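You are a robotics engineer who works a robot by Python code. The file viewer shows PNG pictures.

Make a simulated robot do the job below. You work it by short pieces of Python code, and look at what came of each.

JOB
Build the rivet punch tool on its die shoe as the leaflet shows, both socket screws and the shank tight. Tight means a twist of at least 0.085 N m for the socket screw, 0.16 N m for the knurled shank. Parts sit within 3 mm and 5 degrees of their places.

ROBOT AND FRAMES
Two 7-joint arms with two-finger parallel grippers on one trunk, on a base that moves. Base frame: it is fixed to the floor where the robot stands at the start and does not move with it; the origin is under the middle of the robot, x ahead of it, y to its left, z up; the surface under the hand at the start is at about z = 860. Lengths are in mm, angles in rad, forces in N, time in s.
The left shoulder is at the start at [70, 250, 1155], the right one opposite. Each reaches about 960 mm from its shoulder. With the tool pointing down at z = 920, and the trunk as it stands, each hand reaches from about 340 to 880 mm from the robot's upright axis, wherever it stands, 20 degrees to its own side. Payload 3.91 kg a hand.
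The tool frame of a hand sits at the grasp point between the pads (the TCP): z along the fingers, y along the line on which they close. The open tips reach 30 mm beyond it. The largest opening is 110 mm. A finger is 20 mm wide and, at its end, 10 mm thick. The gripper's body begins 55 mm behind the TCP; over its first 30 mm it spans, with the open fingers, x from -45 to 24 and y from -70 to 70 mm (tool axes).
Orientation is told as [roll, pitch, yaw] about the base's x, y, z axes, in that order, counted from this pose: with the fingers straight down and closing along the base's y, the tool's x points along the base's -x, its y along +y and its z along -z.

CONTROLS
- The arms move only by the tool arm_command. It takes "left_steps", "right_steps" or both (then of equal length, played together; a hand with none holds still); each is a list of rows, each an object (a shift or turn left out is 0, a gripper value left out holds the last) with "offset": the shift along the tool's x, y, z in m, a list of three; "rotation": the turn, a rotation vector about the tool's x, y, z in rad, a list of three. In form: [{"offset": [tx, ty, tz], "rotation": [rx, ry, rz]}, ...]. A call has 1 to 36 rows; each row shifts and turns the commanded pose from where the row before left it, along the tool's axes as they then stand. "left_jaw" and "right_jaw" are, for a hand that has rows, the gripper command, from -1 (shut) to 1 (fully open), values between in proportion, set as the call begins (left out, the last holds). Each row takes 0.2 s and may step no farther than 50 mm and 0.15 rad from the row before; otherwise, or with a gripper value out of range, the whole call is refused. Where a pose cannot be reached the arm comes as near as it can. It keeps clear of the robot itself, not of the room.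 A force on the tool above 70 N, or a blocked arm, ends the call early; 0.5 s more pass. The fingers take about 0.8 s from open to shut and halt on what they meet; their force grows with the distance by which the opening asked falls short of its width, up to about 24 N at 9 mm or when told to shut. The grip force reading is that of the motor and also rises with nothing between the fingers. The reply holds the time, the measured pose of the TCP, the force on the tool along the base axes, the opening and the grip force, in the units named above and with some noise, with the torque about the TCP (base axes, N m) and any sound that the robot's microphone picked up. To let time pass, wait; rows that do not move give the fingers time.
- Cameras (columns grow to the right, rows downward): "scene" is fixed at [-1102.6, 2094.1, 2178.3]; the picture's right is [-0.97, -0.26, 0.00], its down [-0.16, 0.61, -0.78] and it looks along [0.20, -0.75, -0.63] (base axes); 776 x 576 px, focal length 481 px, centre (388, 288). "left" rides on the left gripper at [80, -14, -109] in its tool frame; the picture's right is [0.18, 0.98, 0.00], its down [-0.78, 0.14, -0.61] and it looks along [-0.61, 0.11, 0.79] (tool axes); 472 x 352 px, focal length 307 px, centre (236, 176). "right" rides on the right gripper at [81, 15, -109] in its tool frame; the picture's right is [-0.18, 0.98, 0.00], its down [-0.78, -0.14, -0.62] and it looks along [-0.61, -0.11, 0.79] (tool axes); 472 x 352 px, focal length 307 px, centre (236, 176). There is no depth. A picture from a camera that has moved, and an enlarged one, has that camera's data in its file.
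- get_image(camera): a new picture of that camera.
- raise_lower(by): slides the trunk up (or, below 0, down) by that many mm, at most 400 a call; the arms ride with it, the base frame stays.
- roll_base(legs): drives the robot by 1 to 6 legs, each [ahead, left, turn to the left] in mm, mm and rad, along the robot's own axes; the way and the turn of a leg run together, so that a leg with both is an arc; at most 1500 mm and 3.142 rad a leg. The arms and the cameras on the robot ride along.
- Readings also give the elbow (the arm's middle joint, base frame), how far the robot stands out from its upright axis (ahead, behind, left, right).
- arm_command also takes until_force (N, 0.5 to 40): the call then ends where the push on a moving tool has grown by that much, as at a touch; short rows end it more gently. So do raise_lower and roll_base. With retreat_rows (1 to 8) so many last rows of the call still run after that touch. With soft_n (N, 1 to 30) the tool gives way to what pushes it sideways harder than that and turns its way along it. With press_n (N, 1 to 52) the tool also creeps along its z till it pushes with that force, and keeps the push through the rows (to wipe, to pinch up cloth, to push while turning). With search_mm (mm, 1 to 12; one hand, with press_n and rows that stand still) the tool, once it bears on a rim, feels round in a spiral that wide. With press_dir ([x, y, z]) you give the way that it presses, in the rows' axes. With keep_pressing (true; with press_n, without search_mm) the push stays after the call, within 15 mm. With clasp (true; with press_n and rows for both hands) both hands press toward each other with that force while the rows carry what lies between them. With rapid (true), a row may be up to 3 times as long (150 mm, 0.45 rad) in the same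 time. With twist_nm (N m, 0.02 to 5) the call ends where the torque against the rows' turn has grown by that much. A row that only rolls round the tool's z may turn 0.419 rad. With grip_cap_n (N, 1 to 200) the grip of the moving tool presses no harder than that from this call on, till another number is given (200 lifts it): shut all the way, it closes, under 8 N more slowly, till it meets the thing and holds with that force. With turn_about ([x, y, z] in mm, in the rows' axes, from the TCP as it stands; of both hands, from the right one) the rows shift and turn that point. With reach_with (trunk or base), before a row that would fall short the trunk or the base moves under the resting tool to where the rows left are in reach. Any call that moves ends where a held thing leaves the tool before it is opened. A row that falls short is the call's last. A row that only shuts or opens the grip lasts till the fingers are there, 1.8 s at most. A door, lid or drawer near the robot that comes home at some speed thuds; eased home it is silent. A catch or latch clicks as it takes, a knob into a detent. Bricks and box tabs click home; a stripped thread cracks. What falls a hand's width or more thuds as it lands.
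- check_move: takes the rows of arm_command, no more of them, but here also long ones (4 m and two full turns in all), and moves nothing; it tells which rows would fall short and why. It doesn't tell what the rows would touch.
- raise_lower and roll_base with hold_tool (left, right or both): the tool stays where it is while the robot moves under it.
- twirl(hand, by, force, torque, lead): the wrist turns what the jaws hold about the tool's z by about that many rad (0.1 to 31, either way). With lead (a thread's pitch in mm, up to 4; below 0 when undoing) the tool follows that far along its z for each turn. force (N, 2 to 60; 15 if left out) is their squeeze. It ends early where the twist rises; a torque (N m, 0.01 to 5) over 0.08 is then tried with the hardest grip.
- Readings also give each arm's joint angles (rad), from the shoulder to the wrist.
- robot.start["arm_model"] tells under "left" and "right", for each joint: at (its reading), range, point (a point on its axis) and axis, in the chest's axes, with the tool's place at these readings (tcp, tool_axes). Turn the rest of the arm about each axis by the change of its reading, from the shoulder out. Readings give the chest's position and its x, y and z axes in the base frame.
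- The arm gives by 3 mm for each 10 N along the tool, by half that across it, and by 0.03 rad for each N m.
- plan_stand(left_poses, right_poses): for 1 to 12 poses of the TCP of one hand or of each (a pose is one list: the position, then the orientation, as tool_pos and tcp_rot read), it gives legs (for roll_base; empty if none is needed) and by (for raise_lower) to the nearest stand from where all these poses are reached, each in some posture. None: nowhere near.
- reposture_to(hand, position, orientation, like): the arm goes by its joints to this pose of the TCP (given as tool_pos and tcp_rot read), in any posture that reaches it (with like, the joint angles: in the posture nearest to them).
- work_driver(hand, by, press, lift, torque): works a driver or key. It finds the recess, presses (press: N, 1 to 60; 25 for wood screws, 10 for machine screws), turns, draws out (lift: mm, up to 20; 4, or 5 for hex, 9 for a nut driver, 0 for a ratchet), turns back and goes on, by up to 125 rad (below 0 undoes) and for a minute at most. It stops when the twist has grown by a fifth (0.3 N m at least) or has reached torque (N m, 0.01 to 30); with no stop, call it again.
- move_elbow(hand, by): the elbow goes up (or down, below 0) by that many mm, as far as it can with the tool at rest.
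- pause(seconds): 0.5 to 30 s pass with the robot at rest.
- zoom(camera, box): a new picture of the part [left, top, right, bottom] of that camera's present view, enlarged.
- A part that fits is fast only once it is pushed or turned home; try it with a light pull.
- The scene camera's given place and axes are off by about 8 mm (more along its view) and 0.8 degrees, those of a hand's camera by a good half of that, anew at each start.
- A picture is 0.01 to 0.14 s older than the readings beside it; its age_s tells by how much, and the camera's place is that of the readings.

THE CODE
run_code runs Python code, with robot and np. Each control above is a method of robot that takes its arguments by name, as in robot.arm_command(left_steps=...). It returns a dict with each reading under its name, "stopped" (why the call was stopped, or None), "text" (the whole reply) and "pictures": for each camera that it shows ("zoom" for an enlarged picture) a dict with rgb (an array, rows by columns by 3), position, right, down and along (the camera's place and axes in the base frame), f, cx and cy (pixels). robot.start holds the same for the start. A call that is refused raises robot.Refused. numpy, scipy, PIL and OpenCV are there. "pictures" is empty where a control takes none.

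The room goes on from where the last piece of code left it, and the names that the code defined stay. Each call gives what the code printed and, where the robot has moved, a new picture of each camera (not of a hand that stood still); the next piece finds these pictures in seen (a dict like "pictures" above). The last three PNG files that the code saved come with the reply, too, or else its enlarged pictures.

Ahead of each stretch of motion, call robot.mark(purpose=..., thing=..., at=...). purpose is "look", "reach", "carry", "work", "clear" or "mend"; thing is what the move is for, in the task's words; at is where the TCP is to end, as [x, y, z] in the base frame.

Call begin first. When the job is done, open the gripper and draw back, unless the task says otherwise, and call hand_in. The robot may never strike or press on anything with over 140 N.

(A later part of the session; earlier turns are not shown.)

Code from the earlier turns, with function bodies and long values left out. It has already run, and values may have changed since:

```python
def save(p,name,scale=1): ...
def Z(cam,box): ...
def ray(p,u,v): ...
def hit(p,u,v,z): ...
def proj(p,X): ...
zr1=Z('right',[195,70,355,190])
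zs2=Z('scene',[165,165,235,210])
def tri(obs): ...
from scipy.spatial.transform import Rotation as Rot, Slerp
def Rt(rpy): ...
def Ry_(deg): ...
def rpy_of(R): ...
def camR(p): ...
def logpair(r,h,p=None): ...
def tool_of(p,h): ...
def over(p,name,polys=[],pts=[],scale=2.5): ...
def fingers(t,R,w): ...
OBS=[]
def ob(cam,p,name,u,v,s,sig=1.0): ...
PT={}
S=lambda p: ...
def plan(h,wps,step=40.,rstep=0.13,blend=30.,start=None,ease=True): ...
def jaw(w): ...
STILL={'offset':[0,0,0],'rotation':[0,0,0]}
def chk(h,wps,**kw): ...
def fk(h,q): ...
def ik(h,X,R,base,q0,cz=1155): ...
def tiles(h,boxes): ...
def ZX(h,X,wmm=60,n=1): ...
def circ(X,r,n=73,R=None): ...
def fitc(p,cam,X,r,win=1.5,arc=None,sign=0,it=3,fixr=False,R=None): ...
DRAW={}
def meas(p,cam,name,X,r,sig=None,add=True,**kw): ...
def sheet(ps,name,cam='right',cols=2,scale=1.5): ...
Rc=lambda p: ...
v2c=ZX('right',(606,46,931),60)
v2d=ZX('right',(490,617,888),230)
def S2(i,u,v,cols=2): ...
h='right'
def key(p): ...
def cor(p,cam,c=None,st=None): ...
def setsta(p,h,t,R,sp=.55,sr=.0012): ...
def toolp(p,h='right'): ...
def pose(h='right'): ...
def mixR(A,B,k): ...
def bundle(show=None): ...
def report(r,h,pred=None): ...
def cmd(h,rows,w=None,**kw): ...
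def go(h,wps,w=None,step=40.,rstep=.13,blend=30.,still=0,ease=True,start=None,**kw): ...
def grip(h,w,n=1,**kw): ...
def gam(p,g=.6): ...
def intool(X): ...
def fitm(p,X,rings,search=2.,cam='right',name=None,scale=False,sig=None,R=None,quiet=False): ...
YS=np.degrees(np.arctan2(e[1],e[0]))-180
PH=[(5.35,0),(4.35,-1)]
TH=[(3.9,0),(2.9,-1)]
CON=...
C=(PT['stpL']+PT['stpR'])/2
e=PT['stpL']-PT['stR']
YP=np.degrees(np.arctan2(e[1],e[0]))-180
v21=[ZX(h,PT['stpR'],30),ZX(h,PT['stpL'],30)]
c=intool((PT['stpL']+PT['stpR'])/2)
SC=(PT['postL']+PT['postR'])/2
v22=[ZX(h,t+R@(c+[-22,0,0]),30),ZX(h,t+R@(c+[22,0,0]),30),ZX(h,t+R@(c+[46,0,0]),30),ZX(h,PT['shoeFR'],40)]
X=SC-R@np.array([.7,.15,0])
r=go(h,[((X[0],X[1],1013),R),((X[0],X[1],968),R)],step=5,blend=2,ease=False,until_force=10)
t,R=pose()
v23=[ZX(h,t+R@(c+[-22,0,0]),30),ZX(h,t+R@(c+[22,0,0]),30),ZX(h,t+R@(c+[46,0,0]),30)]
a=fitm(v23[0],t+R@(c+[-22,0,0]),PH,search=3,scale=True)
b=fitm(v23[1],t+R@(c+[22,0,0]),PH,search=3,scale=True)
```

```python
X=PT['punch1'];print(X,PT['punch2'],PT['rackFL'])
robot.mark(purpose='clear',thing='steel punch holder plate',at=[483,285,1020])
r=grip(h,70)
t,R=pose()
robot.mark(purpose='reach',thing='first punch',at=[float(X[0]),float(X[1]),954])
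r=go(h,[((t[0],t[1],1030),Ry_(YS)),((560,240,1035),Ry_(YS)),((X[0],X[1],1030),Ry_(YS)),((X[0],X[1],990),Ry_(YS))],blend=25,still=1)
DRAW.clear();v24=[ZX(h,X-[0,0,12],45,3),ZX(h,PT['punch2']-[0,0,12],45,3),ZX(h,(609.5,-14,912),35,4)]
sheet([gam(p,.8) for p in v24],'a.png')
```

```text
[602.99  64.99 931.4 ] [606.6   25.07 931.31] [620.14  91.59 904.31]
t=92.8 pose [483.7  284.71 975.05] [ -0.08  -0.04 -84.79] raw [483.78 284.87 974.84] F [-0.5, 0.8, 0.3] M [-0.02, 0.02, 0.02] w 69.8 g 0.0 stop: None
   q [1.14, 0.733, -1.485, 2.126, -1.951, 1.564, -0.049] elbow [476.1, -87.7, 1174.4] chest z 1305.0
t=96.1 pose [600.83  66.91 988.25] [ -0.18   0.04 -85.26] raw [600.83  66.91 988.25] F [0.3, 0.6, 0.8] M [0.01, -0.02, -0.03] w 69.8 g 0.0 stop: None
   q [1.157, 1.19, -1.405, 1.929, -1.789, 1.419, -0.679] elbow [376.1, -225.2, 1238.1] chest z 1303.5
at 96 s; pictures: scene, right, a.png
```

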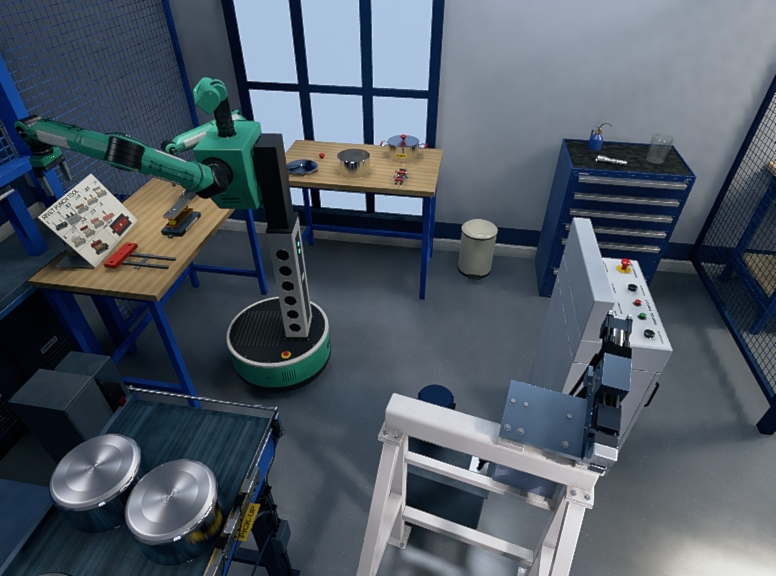

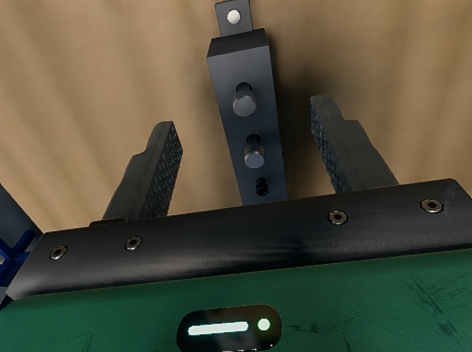

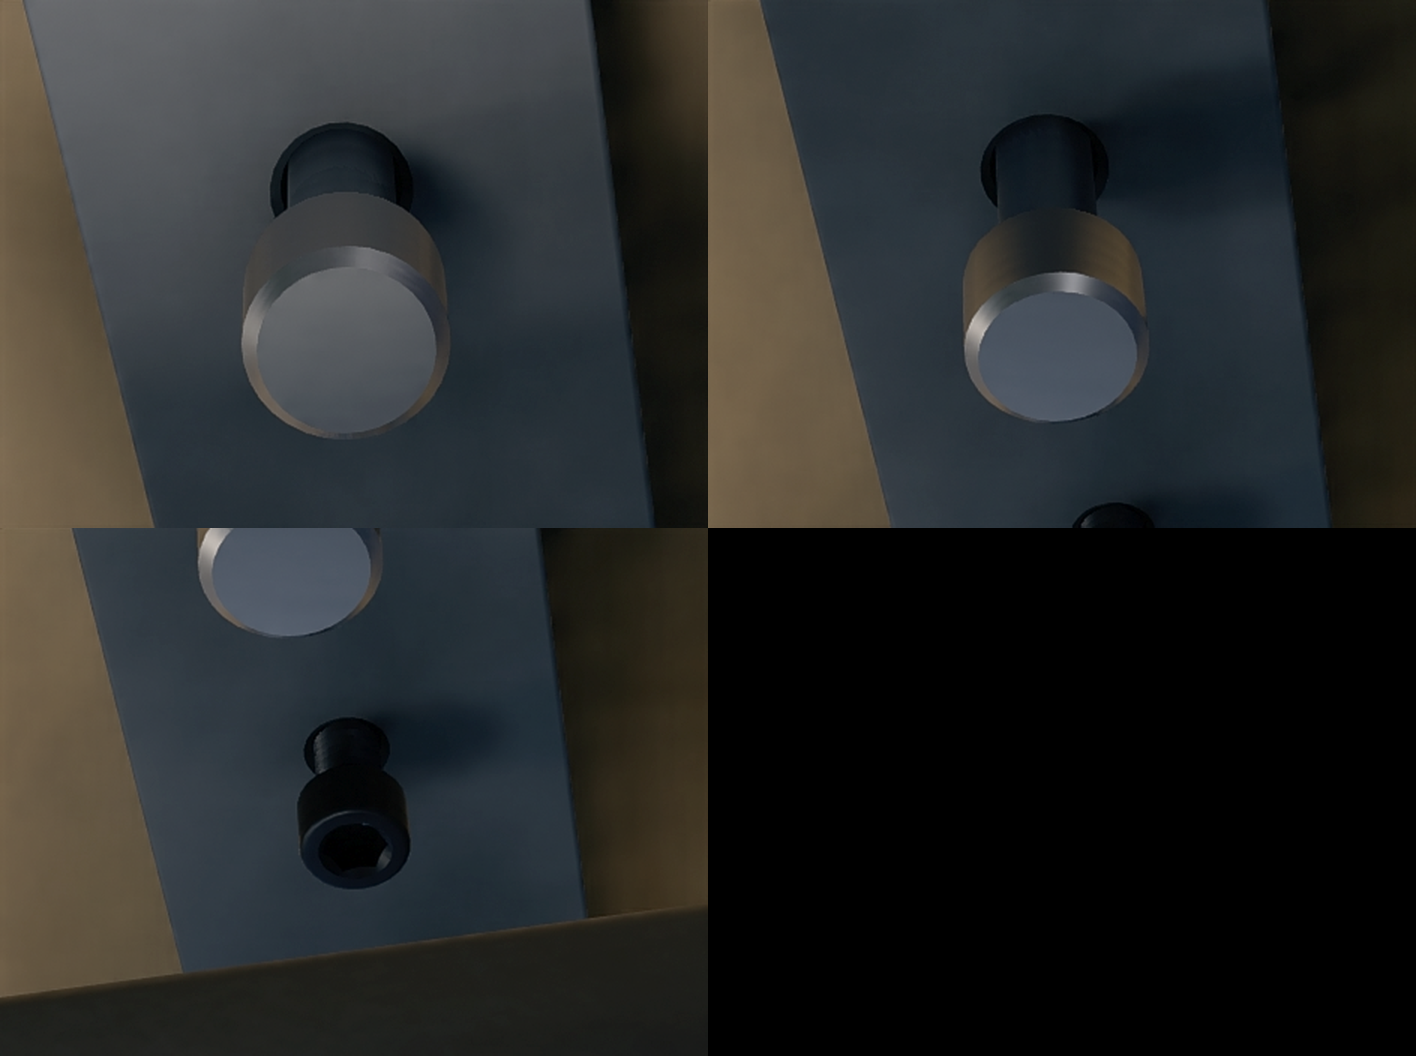

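```python
PU=[(6,0),(7,-1)];DRAW.clear()
for p,n in ((v24[0],'punch1'),(v24[1],'punch2'),(v2c,'punch1'),(v2c,'punch2')):
    X=fitm(p,PT[n],PU,search=3,scale=True,name=n)
    fitm(p,[X[0],X[1],904.3],[(5.4,0,[(-20,200)] if p is not v2c else [(60,250)])],search=1.5,scale=True,name=n+'h')
SH=[(4.8,0)]
X=fitm(v24[2],hit(Rc(v24[2]),*S2(2,355,850),918),SH,search=.6,scale=True,name='scr1');fitm(v24[2],hit(Rc(v24[2]),*S2(2,347,750),904.3),[(4.2,0,[(-20,200)])],search=1,scale=True,name='scr1h')
ob(h,zr1,'scr1',601,459,2.5);ob(h,zr1,'scr2',451,495,2.5);ob('scene',zs2,'scr1',422,413,1.5);ob('scene',zs2,'scr2',470,367,1.5)
bundle(['punch1','punch2','punch1h','punch2h','scr1','scr2','rackFL','shank'])
print(hit(Rc(v24[2]),*[o[3:5] for o in OBS if o[2]=='scr1h'][0],PT['rackFL'][2]))
for dz in (9,10,11): fitm(v24[1],PT['punch2']-[0,0,dz],[(7,0,[(30,160)])],search=1)
for dz in (5,6,7): fitm(v24[2],PT['scr1']-[0,0,dz],[(5,0,[(10,50),(130,175)])],search=1)
sheet([gam(p,.8) for p in v24+[v2c]],'a.png');print(pose()[0],intool(PT['punch1']))
```

```text
punch1  [602.06  64.26 931.4 ] score 2.25 dia 12.02 in tool [-2.78  1.19 56.85]
punch1h [602.07  64.22 904.3 ] score 3.07 dia 10.65 in tool [-2.85  1.27 83.95]
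punch2  [605.58  24.39 931.31] score 2.48 dia 12.00 in tool [-42.81   1.4   56.9 ]
punch2h [605.61  24.35 904.3 ] score 2.74 dia 10.64 in tool [-42.88   1.51  83.91]
punch1  [602.88  65.   931.4 ] score 2.56 dia 11.82 in tool [ -89.1  -341.18  320.87]
punch1h [603.13  64.81 904.3 ] score 3.11 dia 10.54 in tool [ -89.36 -341.36  347.97]
punch2  [606.51  25.14 931.31] score 2.68 dia 11.85 in tool [ -83.44 -380.8   321.05]
punch2h [606.57  24.97 904.3 ] score 3.18 dia 10.46 in tool [ -83.53 -380.93  348.06]
scr1    [609.16 -15.59 918.  ] score 2.55 dia 9.50 in tool [-82.96   1.71  70.18]
scr1h   [609.14 -15.55 904.3 ] score 2.81 dia 7.84 in tool [-82.93   1.74  83.88]
right [-2.33  5.66 -1.04] [-0.2  -0.57  0.15] sd [0.28 0.32 0.46] [0.06 0.05 0.05] cost 87.4 dof 170
punch1 [602.75  64.92 931.54] sd [0.31 0.35 0.6 ] res s0.5 r1.1 r0.2 r0.2
punch1h [602.75  65.06 904.96] sd [0.31 0.37 0.65] res r0.2 r0.2
punch2 [606.26  25.21 931.67] sd [0.32 0.39 0.6 ] res s0.6 r1.1 r0.2 r0.3
punch2h [606.26  25.2  904.84] sd [0.33 0.42 0.67] res r0.3 r0.4
rackFL [620.07  91.48 904.38] sd [0.42 0.4  0.63] res s0.8 r0.2 r0.4
scr1 [609.79 -14.48 918.65] sd [0.35 0.49 0.67] res r0.1 r0.6 s1.0
scr2 [612.57 -49.01 919.05] sd [0.73 0.64 0.91] res r0.2 s0.2
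shank [616.86 -94.41 945.69] sd [0.81 0.7  0.96] res s0.6 r0.7
[609.78 -14.95 904.38]
None    [606.28  25.81 922.67] score 1.92 dia 14.00 in tool [-41.91   1.61  65.5 ]
None    [606.27  25.19 921.67] score 1.92 dia 14.00 in tool [-42.53   1.55  66.5 ]
None    [606.27  24.56 920.67] score 1.92 dia 14.00 in tool [-43.16   1.51  67.5 ]
None    [609.77 -14.12 913.65] score 2.87 dia 10.00 in tool [-82.01   1.83  74.48]
None    [609.79 -14.93 912.65] score 2.89 dia 10.00 in tool [-82.81   1.78  75.48]
None    [609.79 -15.72 911.65] score 2.91 dia 10.00 in tool [-83.59   1.72  76.48]
[601.42  67.42 988.2 ] [-2.64  1.29 56.65]
at 96 s; pictures: a.png
```

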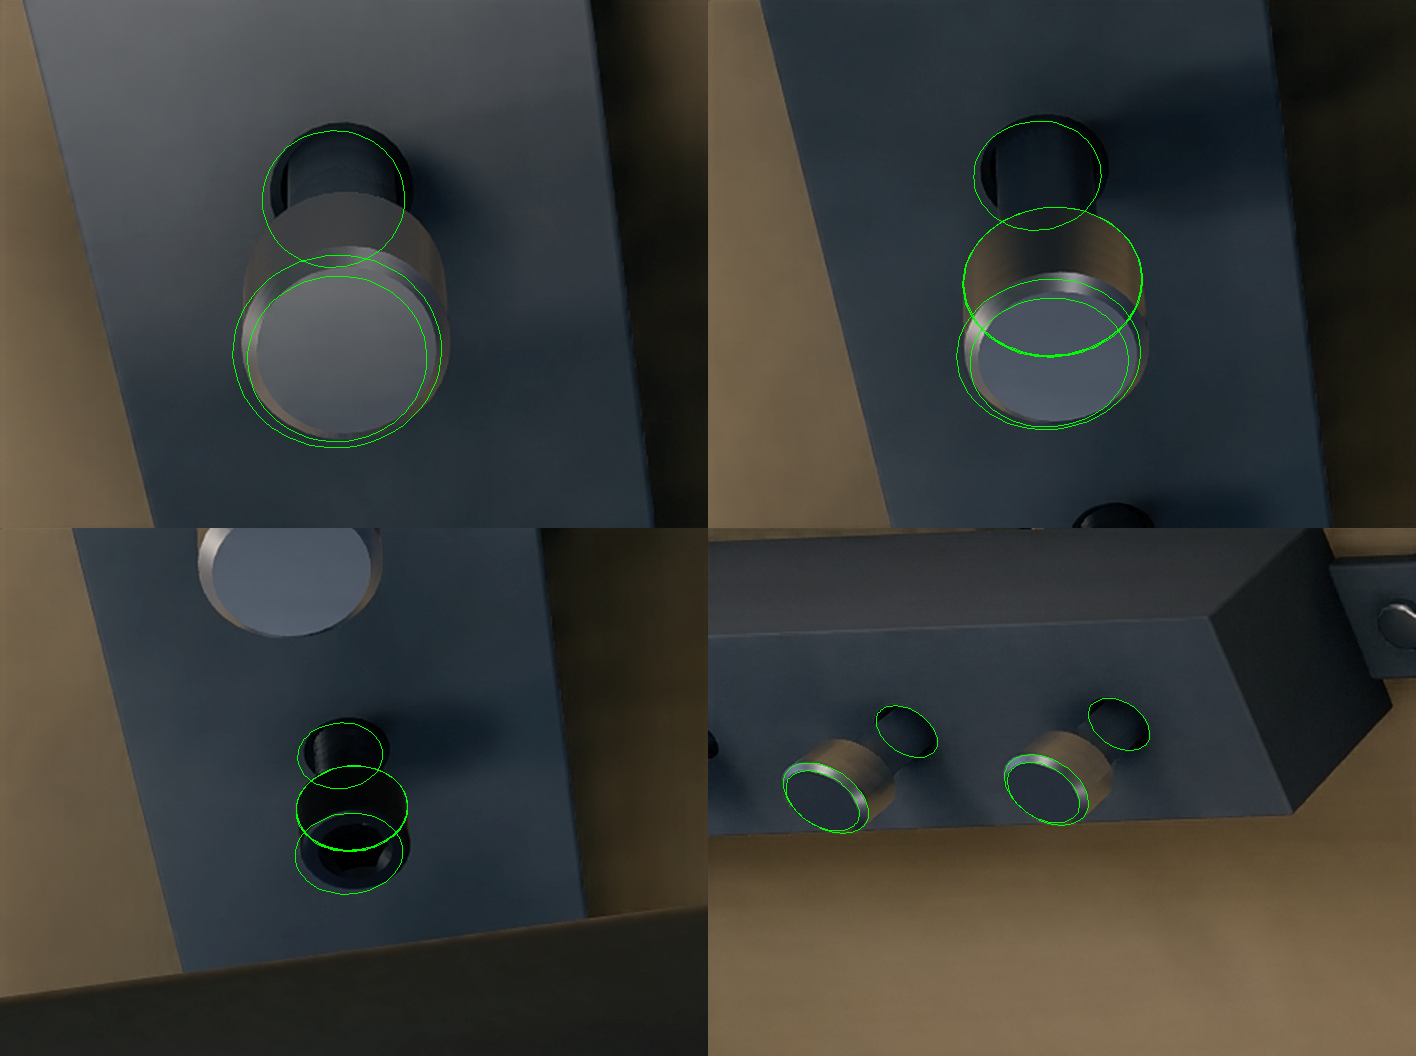

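```python
X=PT['punch1']
r=go(h,[((X[0],X[1],975),Ry_(YS)),((X[0],X[1],953.3),Ry_(YS))],w=26,step=14,blend=4,still=1)
DRAW.clear();v25=ZX(h,X-[0,0,10],45,2);a=fitm(v25,X,PU,search=3,scale=True,name='punch1');fitm(v25,PT['punch1h'],[(5.3,0,[(-20,200)])],search=3,scale=True,name='punch1h')
c=intool(a)
if abs(c[0])<2 and abs(c[1])<1.2 and 20.5<c[2]<23.5:
    r=grip(h,0)
    t,R=pose();v26=ZX(h,X-[0,0,10],45,2);a=fitm(v26,X,PU,search=3,scale=True);fitm(v26,PT['punch1h'],[(5.3,0,[(-20,200)])],search=3,scale=True)
    sheet([v25,v26],'a.png')
else: sheet([v25],'a.png')
```

```text
t=97.2 pose [602.95  64.52 953.09] [  0.04   0.07 -84.78] raw [603.05  64.33 952.99] F [0.2, -0.4, -0.1] M [-0.02, -0.03, 0.0] w 25.5 g 0.0 stop: None
   q [1.103, 1.175, -1.426, 1.89, -1.836, 1.349, -0.698] elbow [378.6, -219.5, 1228.7] chest z 1303.5
punch1  [602.9   64.99 931.54] score 2.43 dia 11.98 in tool [ 0.45 -0.03 21.55]
punch1h [602.88  65.07 904.96] score 2.91 dia 10.61 in tool [ 0.51 -0.06 48.13]
t=97.8 pose [602.98  64.38 953.16] [  0.02   0.08 -84.76] raw [603.01  64.23 953.24] F [0.3, -0.2, 0.0] M [0.02, -0.02, -0.02] w 12.9 g 23.9 stop: None
   q [1.103, 1.175, -1.426, 1.89, -1.834, 1.349, -0.7] elbow [378.6, -219.5, 1228.7] chest z 1303.5
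None    [603.31  64.43 931.54] score 1.99 dia 12.04 in tool [-0.01  0.32 21.62]
None    [603.14  64.65 904.96] score 2.89 dia 10.67 in tool [ 0.19  0.17 48.2 ]
at 98 s; pictures: scene, right, a.png
```

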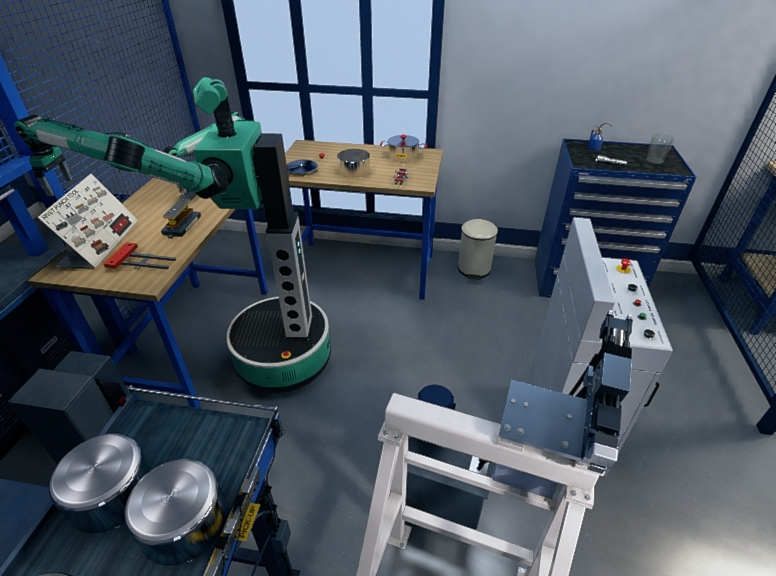

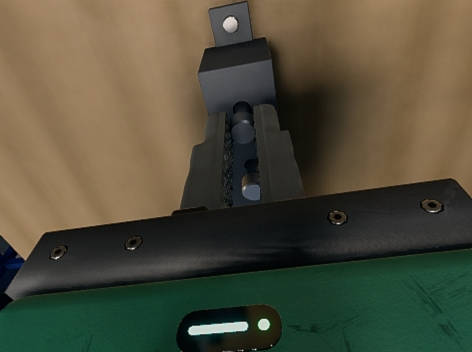

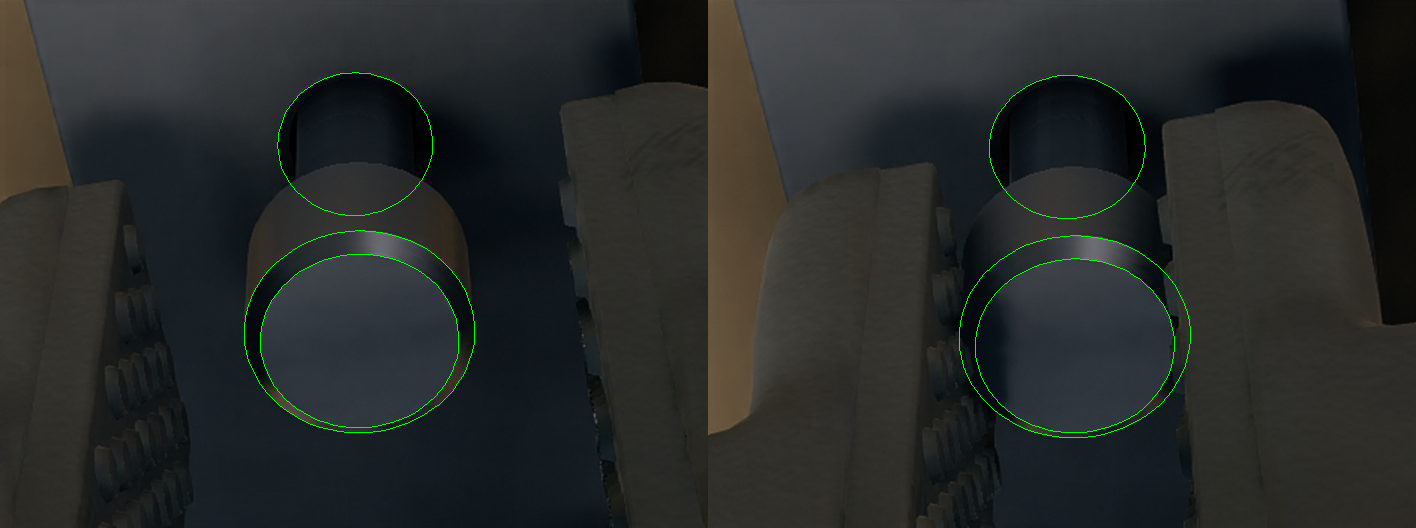

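```python
def liftcarry(dz,wps,step=38,blend=45,lstep=11):
    t,R=pose();rows=plan(h,[(t+[0,0,dz],R)],step=lstep,ease=False)
    rows+=plan(h,wps,step=step,blend=blend,start=(t+[0,0,dz],R))+[STILL]
    return cmd(h,rows)
SC=(PT['postL']+PT['postR'])/2;US=PT['postL']-PT['postR'];US[2]=0;US/=np.linalg.norm(US)
def onshoe(s,z): return np.r_[(SC+s*US)[:2],z]
X=onshoe(22,964.5);t,R=pose()
robot.mark(purpose='carry',thing='first punch',at=[float(X[0]),float(X[1]),997])
r=liftcarry(54,[((t[0],t[1],1090),Ry_(YS)),((X[0],X[1],1100),Ry_(YS)),((X[0],X[1],1072),Ry_(YS))])
DRAW.clear();t,R=pose()
v27=[ZX(h,X+[0,0,10],38,3),ZX(h,t+R@[0,0,50],60,3),ZX(h,onshoe(46,964.5),35,2),ZX(h,PT['postL'],35,2)]
b=fitm(v27[0],X,PH,search=3,scale=True);fitm(v27[1],t+R@[0,0,21.6],PU,search=2,scale=True);fitm(v27[2],onshoe(46,964.5),TH,search=3,scale=True);fitm(v27[3],PT['postL'],[(5.8,0)],search=3,scale=True)
sheet(v27,'a.png')
def crop(p,X,w=120,hh=100,cam='scene'):
    q={k:v for k,v in p.items()};u,v=proj(cor(p,cam),X).astype(int);u0=max(u-w,0);v0=max(v-hh,0);q['rgb']=p['rgb'][v0:v+hh,u0:u+w];q['cx']-=u0;q['cy']-=v0;return q
s27=crop(ZX('scene',X+[0,0,30],130,4),X+[0,0,30]);over(S(s27),'b.png',pts=[t+R@[0,0,z] for z in (21.6,80,90)]+[X],scale=4.5)
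```

```text
t=101.5 pose [ 479.54  304.73 1072.29] [ -0.02   0.17 -84.78] raw [ 479.54  304.73 1072.29] F [-0.8, -0.2, -0.1] M [0.0, 0.04, -0.01] w 12.9 g 24.3 stop: None
   q [1.3, 0.681, -1.386, 2.171, -1.742, 1.695, 0.031] elbow [499.2, -61.0, 1221.4] chest z 1303.4
None    [480.44 306.72 964.5 ] score 2.37 dia 10.69 in tool [  1.58   1.12 107.8 ]
None    [ 479.81  304.86 1050.69] score 2.17 dia 11.98 in tool [ 0.04  0.29 21.6 ]
None    [478.34 330.49 964.5 ] score 3.50 dia 7.67 in tool [ 25.44   1.18 107.87]
None    [475.91 354.09 984.62] score 2.21 dia 11.69 in tool [49.23  0.9  87.82]
at 101 s; pictures: scene, right, a.png, b.png
```

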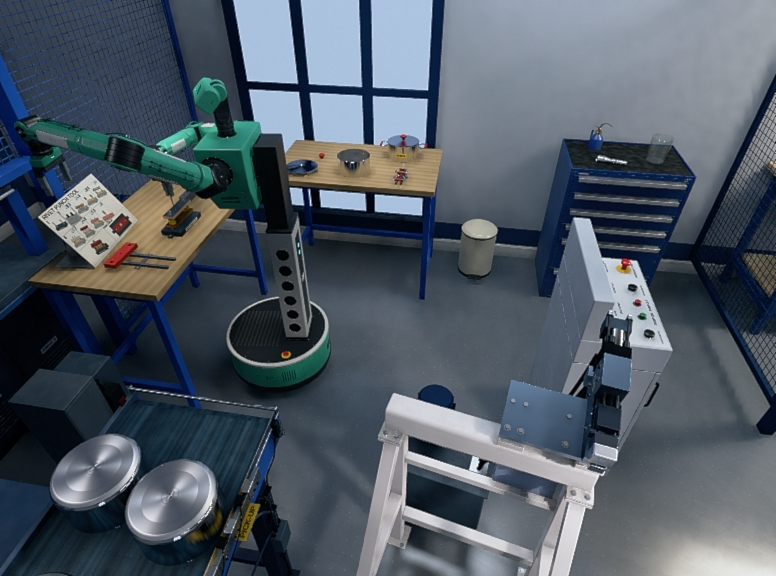

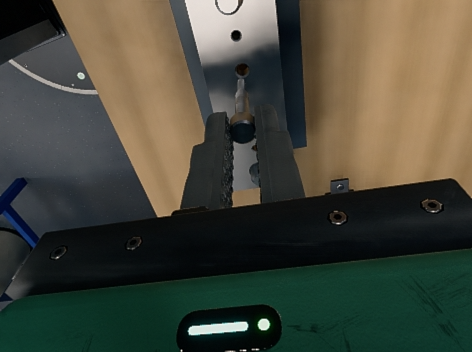

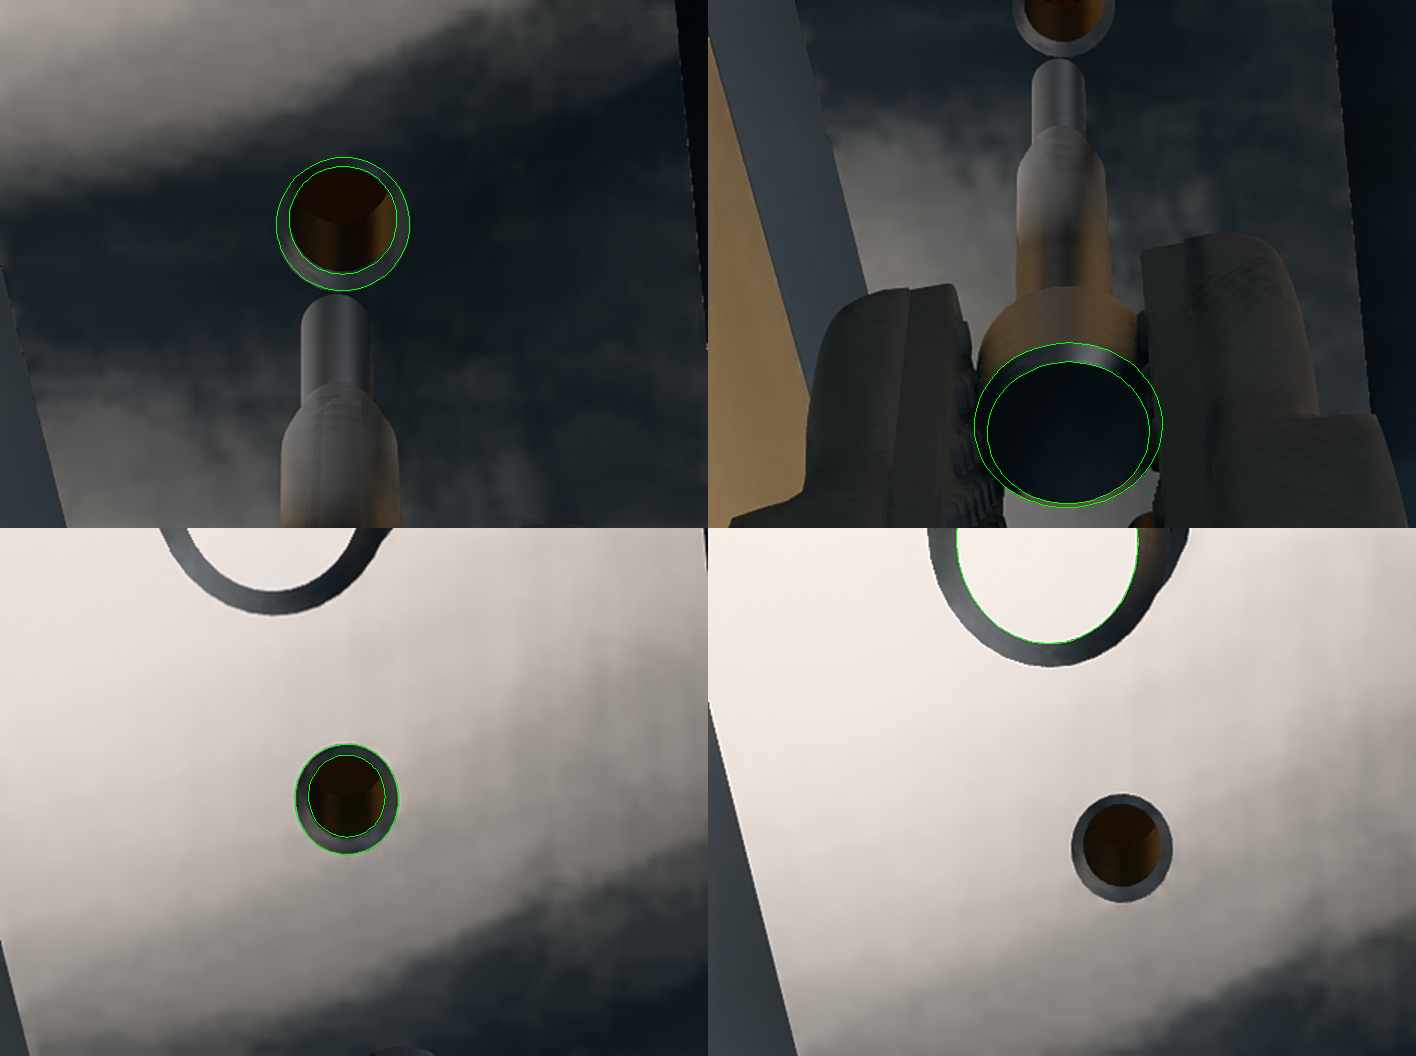

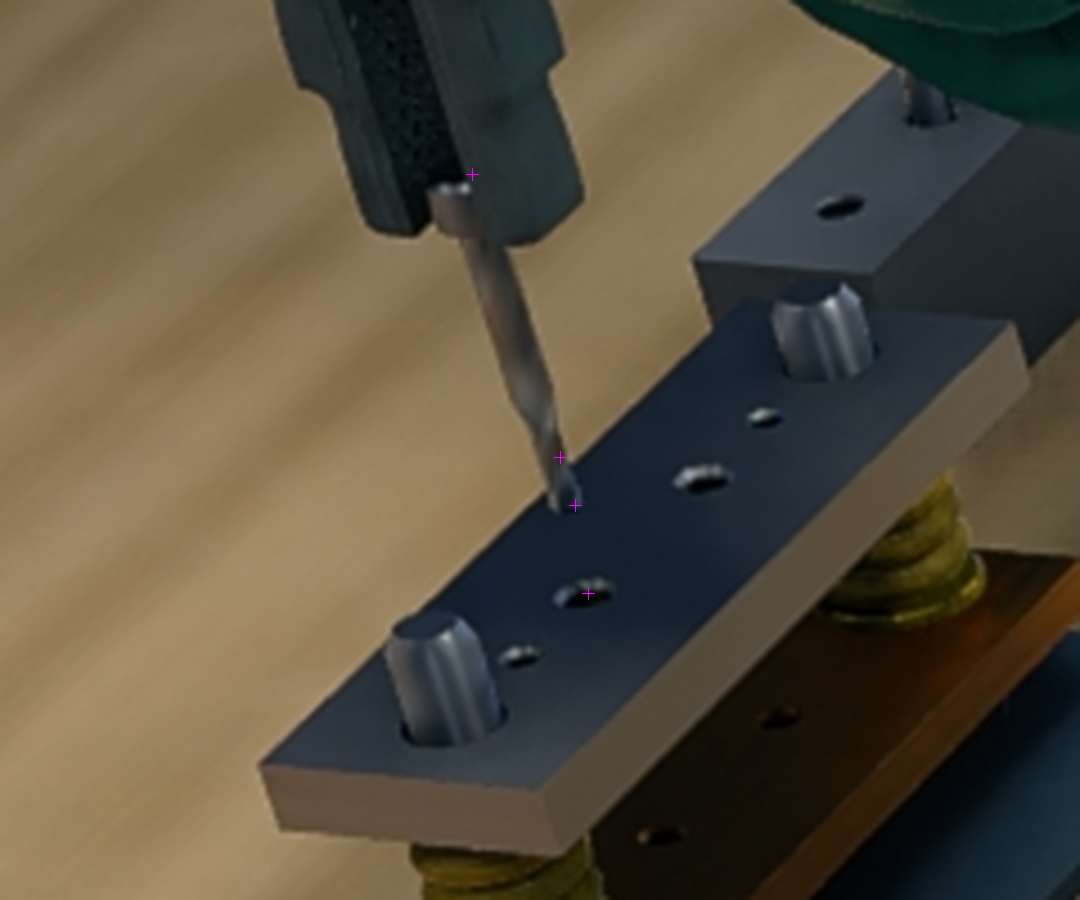

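```python
tip=fitm(v27[0],t+R@[0,0.2,90.5],[(2.6,0,[(10,175)])],search=1.5)
o=intool(tip)*[1,1,0];o=(o+np.array([0,.3,0]))/2;print(o)
R=Ry_(YS);X=b-R@o
r=go(h,[((X[0],X[1],1062),R),((X[0],X[1],992),R)],step=4.5,blend=2,ease=False,until_force=6)
DRAW.clear();t,R=pose()
v28=[ZX(h,t+R@[0,0,28],45,3),ZX(h,onshoe(46,964.5),35,2)]
fitm(v28[0],t+R@[0,0,21.6],PU,search=2,scale=True);fitm(v28[1],onshoe(46,964.5),TH,search=3,scale=True)
sheet(v28,'a.png')
def sv(X,name='b.png',pts=[],w=120,hh=100):
    q=crop(ZX('scene',X,130,4),X,w,hh);over(S(q),name,pts=pts,scale=480/w);return q
sv(onshoe(10,955))
```

```text
None    [479.51 304.94 981.79] score 2.90 dia 5.20 in tool [-0.05  0.02 90.5 ]
[-0.03  0.16  0.  ]
t=105.8 pose [480.18 307.41 995.59] [  0.01  -0.18 -85.  ] raw [480.18 307.41 995.59] F [0.9, -2.1, 0.8] M [-0.01, 0.06, 0.03] w 12.9 g 24.1 stop: stopped in row 18 (right hand): the force on the tool changed by as much as was asked; the commanded pose now lies on the row's line, as far along as the tool got
   q [1.185, 0.672, -1.477, 2.119, -1.908, 1.604, 0.002] elbow [489.7, -62.8, 1184.5] chest z 1304.1
   > stopped in row 18 (right hand): the force on the tool changed by as much as was asked; the commanded pose now lies on the row's line, as far along as the tool got
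None    [480.5  307.42 973.99] score 1.85 dia 12.11 in tool [ 0.05  0.32 21.6 ]
None    [478.38 330.93 964.5 ] score 2.95 dia 7.74 in tool [23.69  0.26 31.01]
at 106 s; pictures: scene, right, a.png, b.png
```

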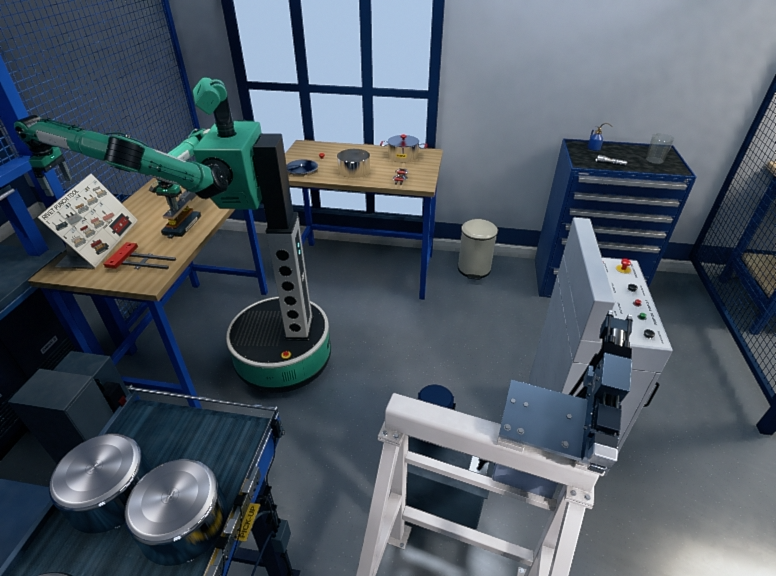

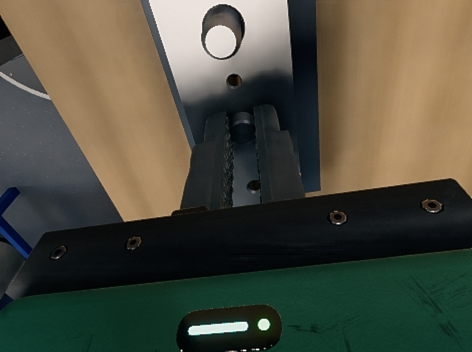

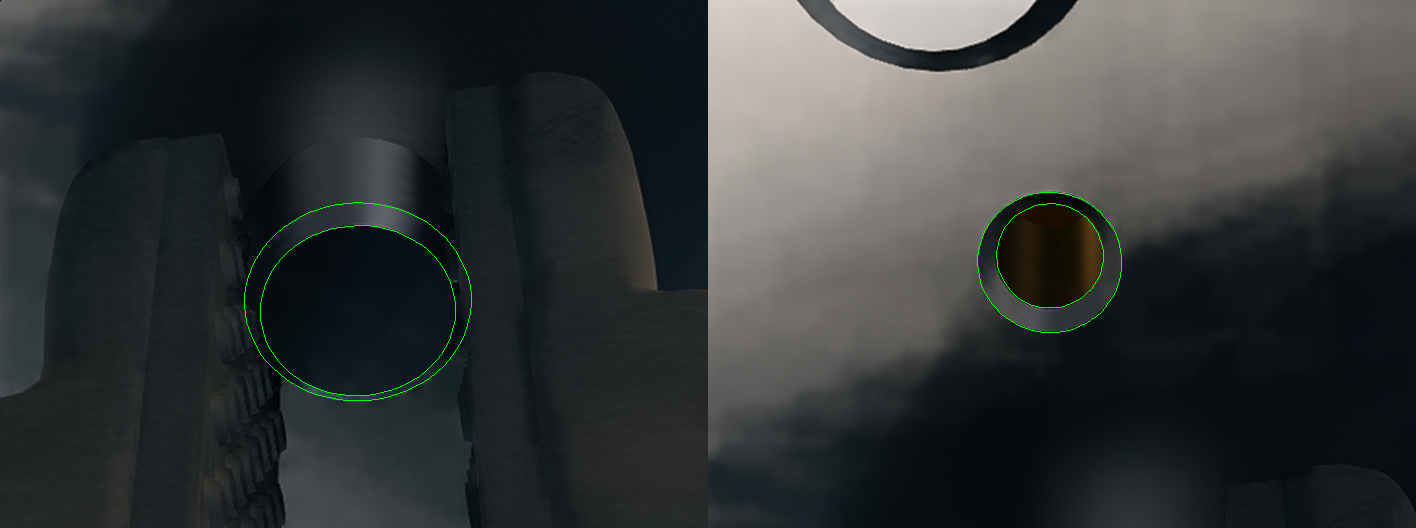

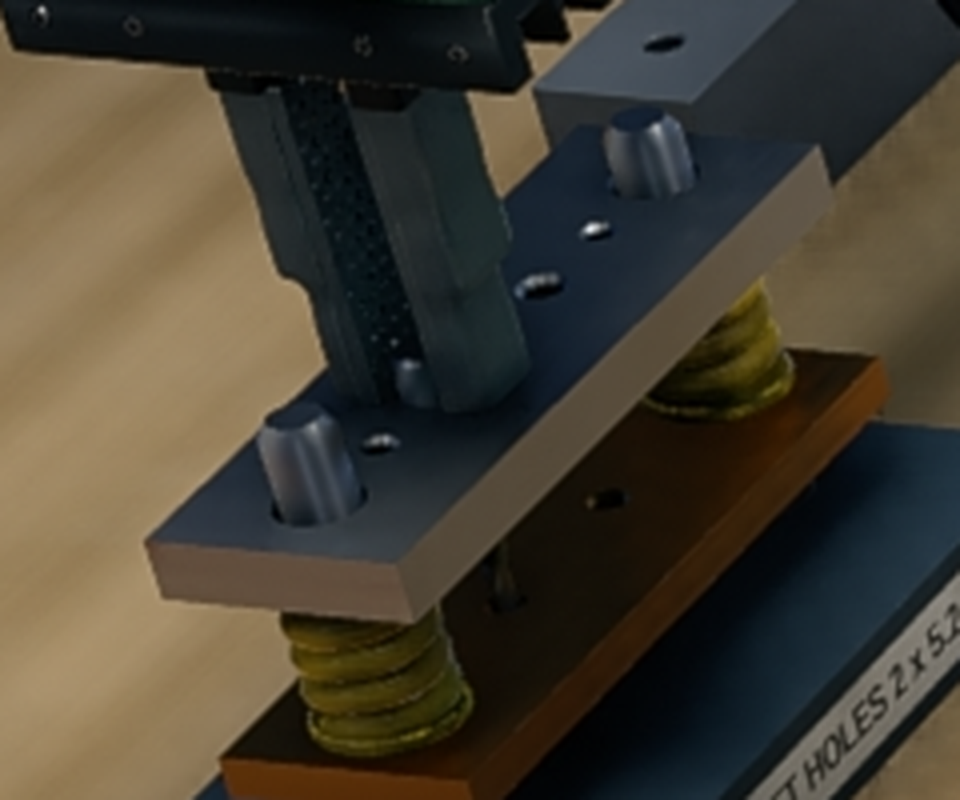

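```python
fitm(v27[2],onshoe(46,964.5),TH,search=2,scale=True,name='tapL');fitm(v28[1],onshoe(46,964.5),TH,search=2,scale=True,name='tapL')
fitm(v27[3],PT['postL'],[(5.8,0)],search=2,scale=True,name='postL');v28.append(ZX(h,PT['postL'],30,2));fitm(v28[2],PT['postL'],[(5.8,0)],search=2,scale=True,name='postL')
robot.mark(purpose='clear',thing='first punch',at=[481,307,1030])
r=grip(h,28)
t,R=pose();X=PT['punch2']
robot.mark(purpose='reach',thing='second punch',at=[float(X[0]),float(X[1]),953])
r=go(h,[((t[0],t[1],1040),Ry_(YS)),((560,250,1040),Ry_(YS)),((X[0],X[1],1025),Ry_(YS)),((X[0],X[1],980),Ry_(YS))],blend=22,still=1)
DRAW.clear();v29=[ZX(h,X-[0,0,12],45,3),ZX(h,PT['scr1']-[0,0,6],35,4)]
a=fitm(v29[0],X,PU,search=4,scale=True,name='punch2');d=a-X
fitm(v29[0],PT['punch2h']+d,[(5.3,0,[(-20,200)])],search=1,scale=True,name='punch2h');fitm(v29[1],PT['scr1']+d,SH,search=.6,scale=True,name='scr1')
sheet(v29,'a.png',scale=1)
r=go(h,[((a[0],a[1],970),Ry_(YS)),((a[0],a[1],953.3),Ry_(YS))],step=12,blend=4,still=1)
v30=ZX(h,X-[0,0,10],45,2);a=fitm(v30,X,PU,search=3,scale=True);fitm(v30,PT['punch2h'],[(5.3,0,[(-20,200)])],search=3,scale=True)
c=intool(a)
if abs(c[0])<2 and abs(c[1])<1.2 and 20.5<c[2]<23.5:
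    r=grip(h,0)
    X=onshoe(-22,964.5);t,R=pose()
    robot.mark(purpose='carry',thing='second punch',at=[float(X[0]),float(X[1]),996])
    r=liftcarry(54,[((t[0],t[1],1090),Ry_(YS)),((X[0],X[1],1100),Ry_(YS)),((X[0],X[1],1072),Ry_(YS))])
    DRAW.clear();t,R=pose()
    v31=[ZX(h,X+[0,0,10],38,3),ZX(h,t+R@[0,0,50],60,3)]
    b=fitm(v31[0],X,PH,search=4,scale=True);a=fitm(v31[1],t+R@[0,0,c[2]],PU,search=2.5,scale=True);tip=fitm(v31[0],a+R@[0,0,68.9],[(2.6,0,[(10,175)])],search=1.5)
    sheet(v31,'a.png')
```

```text
tapL    [478.34 330.48 964.5 ] score 3.50 dia 7.67 in tool [ 25.44   1.18 107.87]
tapL    [478.38 330.93 964.5 ] score 2.95 dia 7.74 in tool [23.69  0.26 31.01]
postL   [475.91 354.09 984.62] score 2.21 dia 11.69 in tool [49.23  0.9  87.82]
postL   [475.89 354.5  984.62] score 4.01 dia 11.65 in tool [47.33 -0.17 10.81]
t=106.9 pose [480.34 307.27 995.59] [  0.01  -0.18 -85.  ] raw [480.47 307.15 995.59] F [0.1, -0.2, 1.4] M [0.06, -0.06, 0.0] w 27.6 g 0.5 stop: None
   q [1.185, 0.674, -1.475, 2.119, -1.908, 1.602, 0.0] elbow [493.0, -63.0, 1186.3] chest z 1304.1
t=110.5 pose [608.58  27.18 979.18] [  0.31   0.04 -84.96] raw [608.58  27.18 979.18] F [0.0, 0.0, 0.1] M [0.01, 0.0, -0.02] w 27.6 g 0.0 stop: None
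   q [1.138, 1.255, -1.408, 1.888, -1.784, 1.37, -0.78] elbow [356.3, -240.5, 1248.7] chest z 1305.1
punch2  [606.46  25.72 931.67] score 2.29 dia 12.02 in tool [-1.29 -2.5  47.5 ]
punch2h [606.47  25.8  904.84] score 3.18 dia 10.64 in tool [-1.23 -2.62 74.33]
scr1    [610.07 -14.01 918.65] score 2.51 dia 9.42 in tool [-41.2   -2.47  60.49]
t=111.7 pose [606.16  24.94 953.89] [ -0.21  -0.03 -84.92] raw [606.    24.52 954.21] F [0.6, -0.2, 0.1] M [0.05, -0.03, -0.01] w 27.6 g 0.2 stop: None
   q [1.1, 1.243, -1.424, 1.866, -1.805, 1.332, -0.785] elbow [357.8, -237.8, 1237.0] chest z 1305.1
None    [606.7   26.28 931.67] score 2.47 dia 11.90 in tool [ 1.3   0.74 22.22]
None    [606.74  26.24 904.84] score 3.03 dia 10.57 in tool [ 1.27  0.87 49.05]
t=112.2 pose [606.07  24.62 954.04] [ -0.29  -0.07 -84.93] raw [605.98  24.26 954.22] F [0.5, -0.4, 0.4] M [0.01, 0.01, 0.0] w 12.9 g 24.3 stop: None
   q [1.1, 1.243, -1.424, 1.864, -1.803, 1.332, -0.787] elbow [357.8, -237.8, 1237.0] chest z 1305.1
t=116.5 pose [ 484.43  262.25 1070.97] [  0.03  -0.04 -84.99] raw [ 484.26  261.87 1070.57] F [-0.4, 0.0, 0.1] M [0.0, -0.01, 0.01] w 12.9 g 23.8 stop: None
   q [1.286, 0.806, -1.379, 2.222, -1.742, 1.676, -0.037] elbow [479.9, -112.5, 1225.8] chest z 1303.8
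None    [484.65 263.42 964.5 ] score 2.29 dia 10.68 in tool [  1.22   0.27 106.47]
None    [ 484.7   263.43 1048.74] score 2.18 dia 11.85 in tool [ 1.17  0.36 22.22]
None    [485.74 263.52 979.84] score 2.80 dia 5.20 in tool [ 1.21  1.37 91.12]
at 117 s; pictures: scene, right, a.png
```

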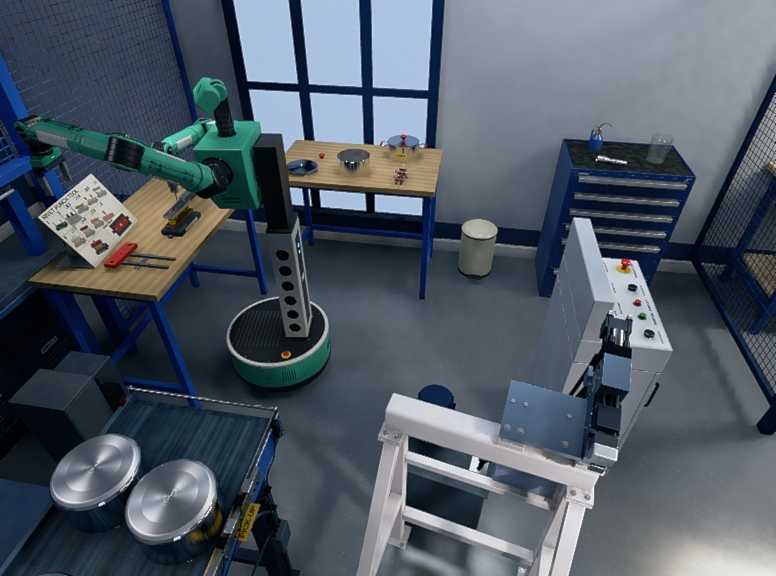

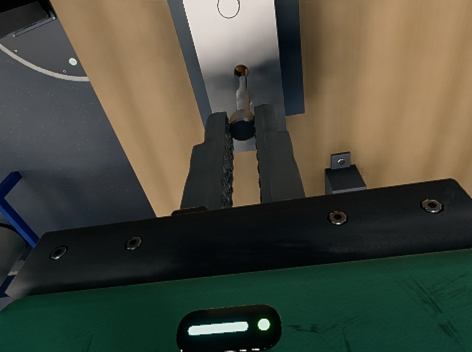

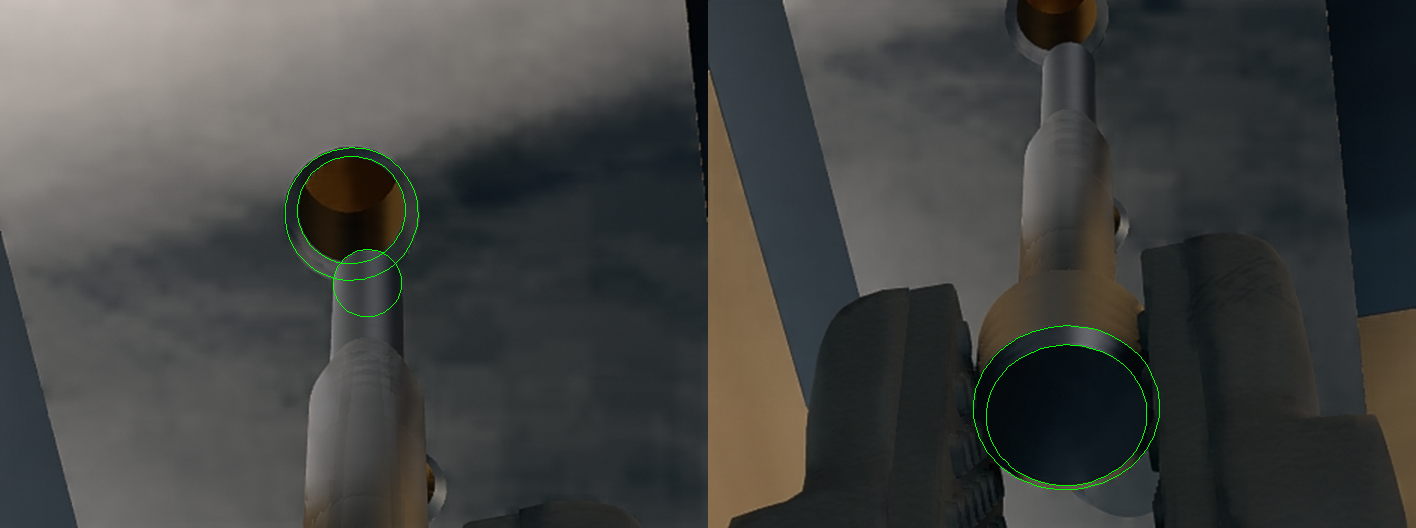

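```python
def upright(a_t,b_t,yaw):
    ax=(b_t-a_t)/np.linalg.norm(b_t-a_t);R=Ry_(yaw);w=R@ax;c=np.cross(w,[0,0,-1]);return Rot.from_rotvec(c).as_matrix()@R
at_,bt_=intool(a),intool(tip);R=upright(at_,bt_,YS);X=b-R@bt_;print(np.degrees(rpy_of(R)),X)
r=go(h,[((X[0],X[1],1062),R),((X[0],X[1],992.5),R)],step=4.5,blend=2,ease=False,until_force=6)
DRAW.clear();t,R=pose()
v32=[ZX(h,t+R@[0,0,28],45,3),ZX(h,onshoe(22,974.3),35,2),ZX(h,onshoe(-46,964.3),35,2)]
fitm(v32[0],t+R@at_,PU,search=2,scale=True);fitm(v32[1],onshoe(22,974.3),PU,search=3,scale=True);fitm(v32[2],onshoe(-46,964.3),TH,search=2,scale=True)
sheet(v32,'a.png',scale=1)
sv(onshoe(0,955))
```

```text
[ -0.84  -0.04 -84.92] [ 484.72  262.27 1055.63]
t=120.8 pose [483.33 262.98 997.25] [ -0.63  -0.25 -84.93] raw [483.33 262.98 997.25] F [1.9, -0.6, -0.5] M [-0.04, -0.11, 0.01] w 12.9 g 24.3 stop: stopped in row 18 (right hand): the force on the tool changed by as much as was asked; the commanded pose now lies on the row's line, as far along as the tool got
   q [1.169, 0.796, -1.457, 2.169, -1.894, 1.587, -0.068] elbow [469.4, -107.2, 1190.0] chest z 1303.7
   > stopped in row 18 (right hand): the force on the tool changed by as much as was asked; the commanded pose now lies on the row's line, as far along as the tool got
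None    [483.39 263.97 975.02] score 1.88 dia 11.89 in tool [ 1.09  0.39 22.22]
None    [479.76 307.49 974.3 ] score 3.71 dia 12.00 in tool [44.75  0.63 22.74]
None    [485.73 239.46 964.3 ] score 2.69 dia 7.69 in tool [-23.49   0.68  33.04]
at 121 s; pictures: scene, right, a.png, b.png
```

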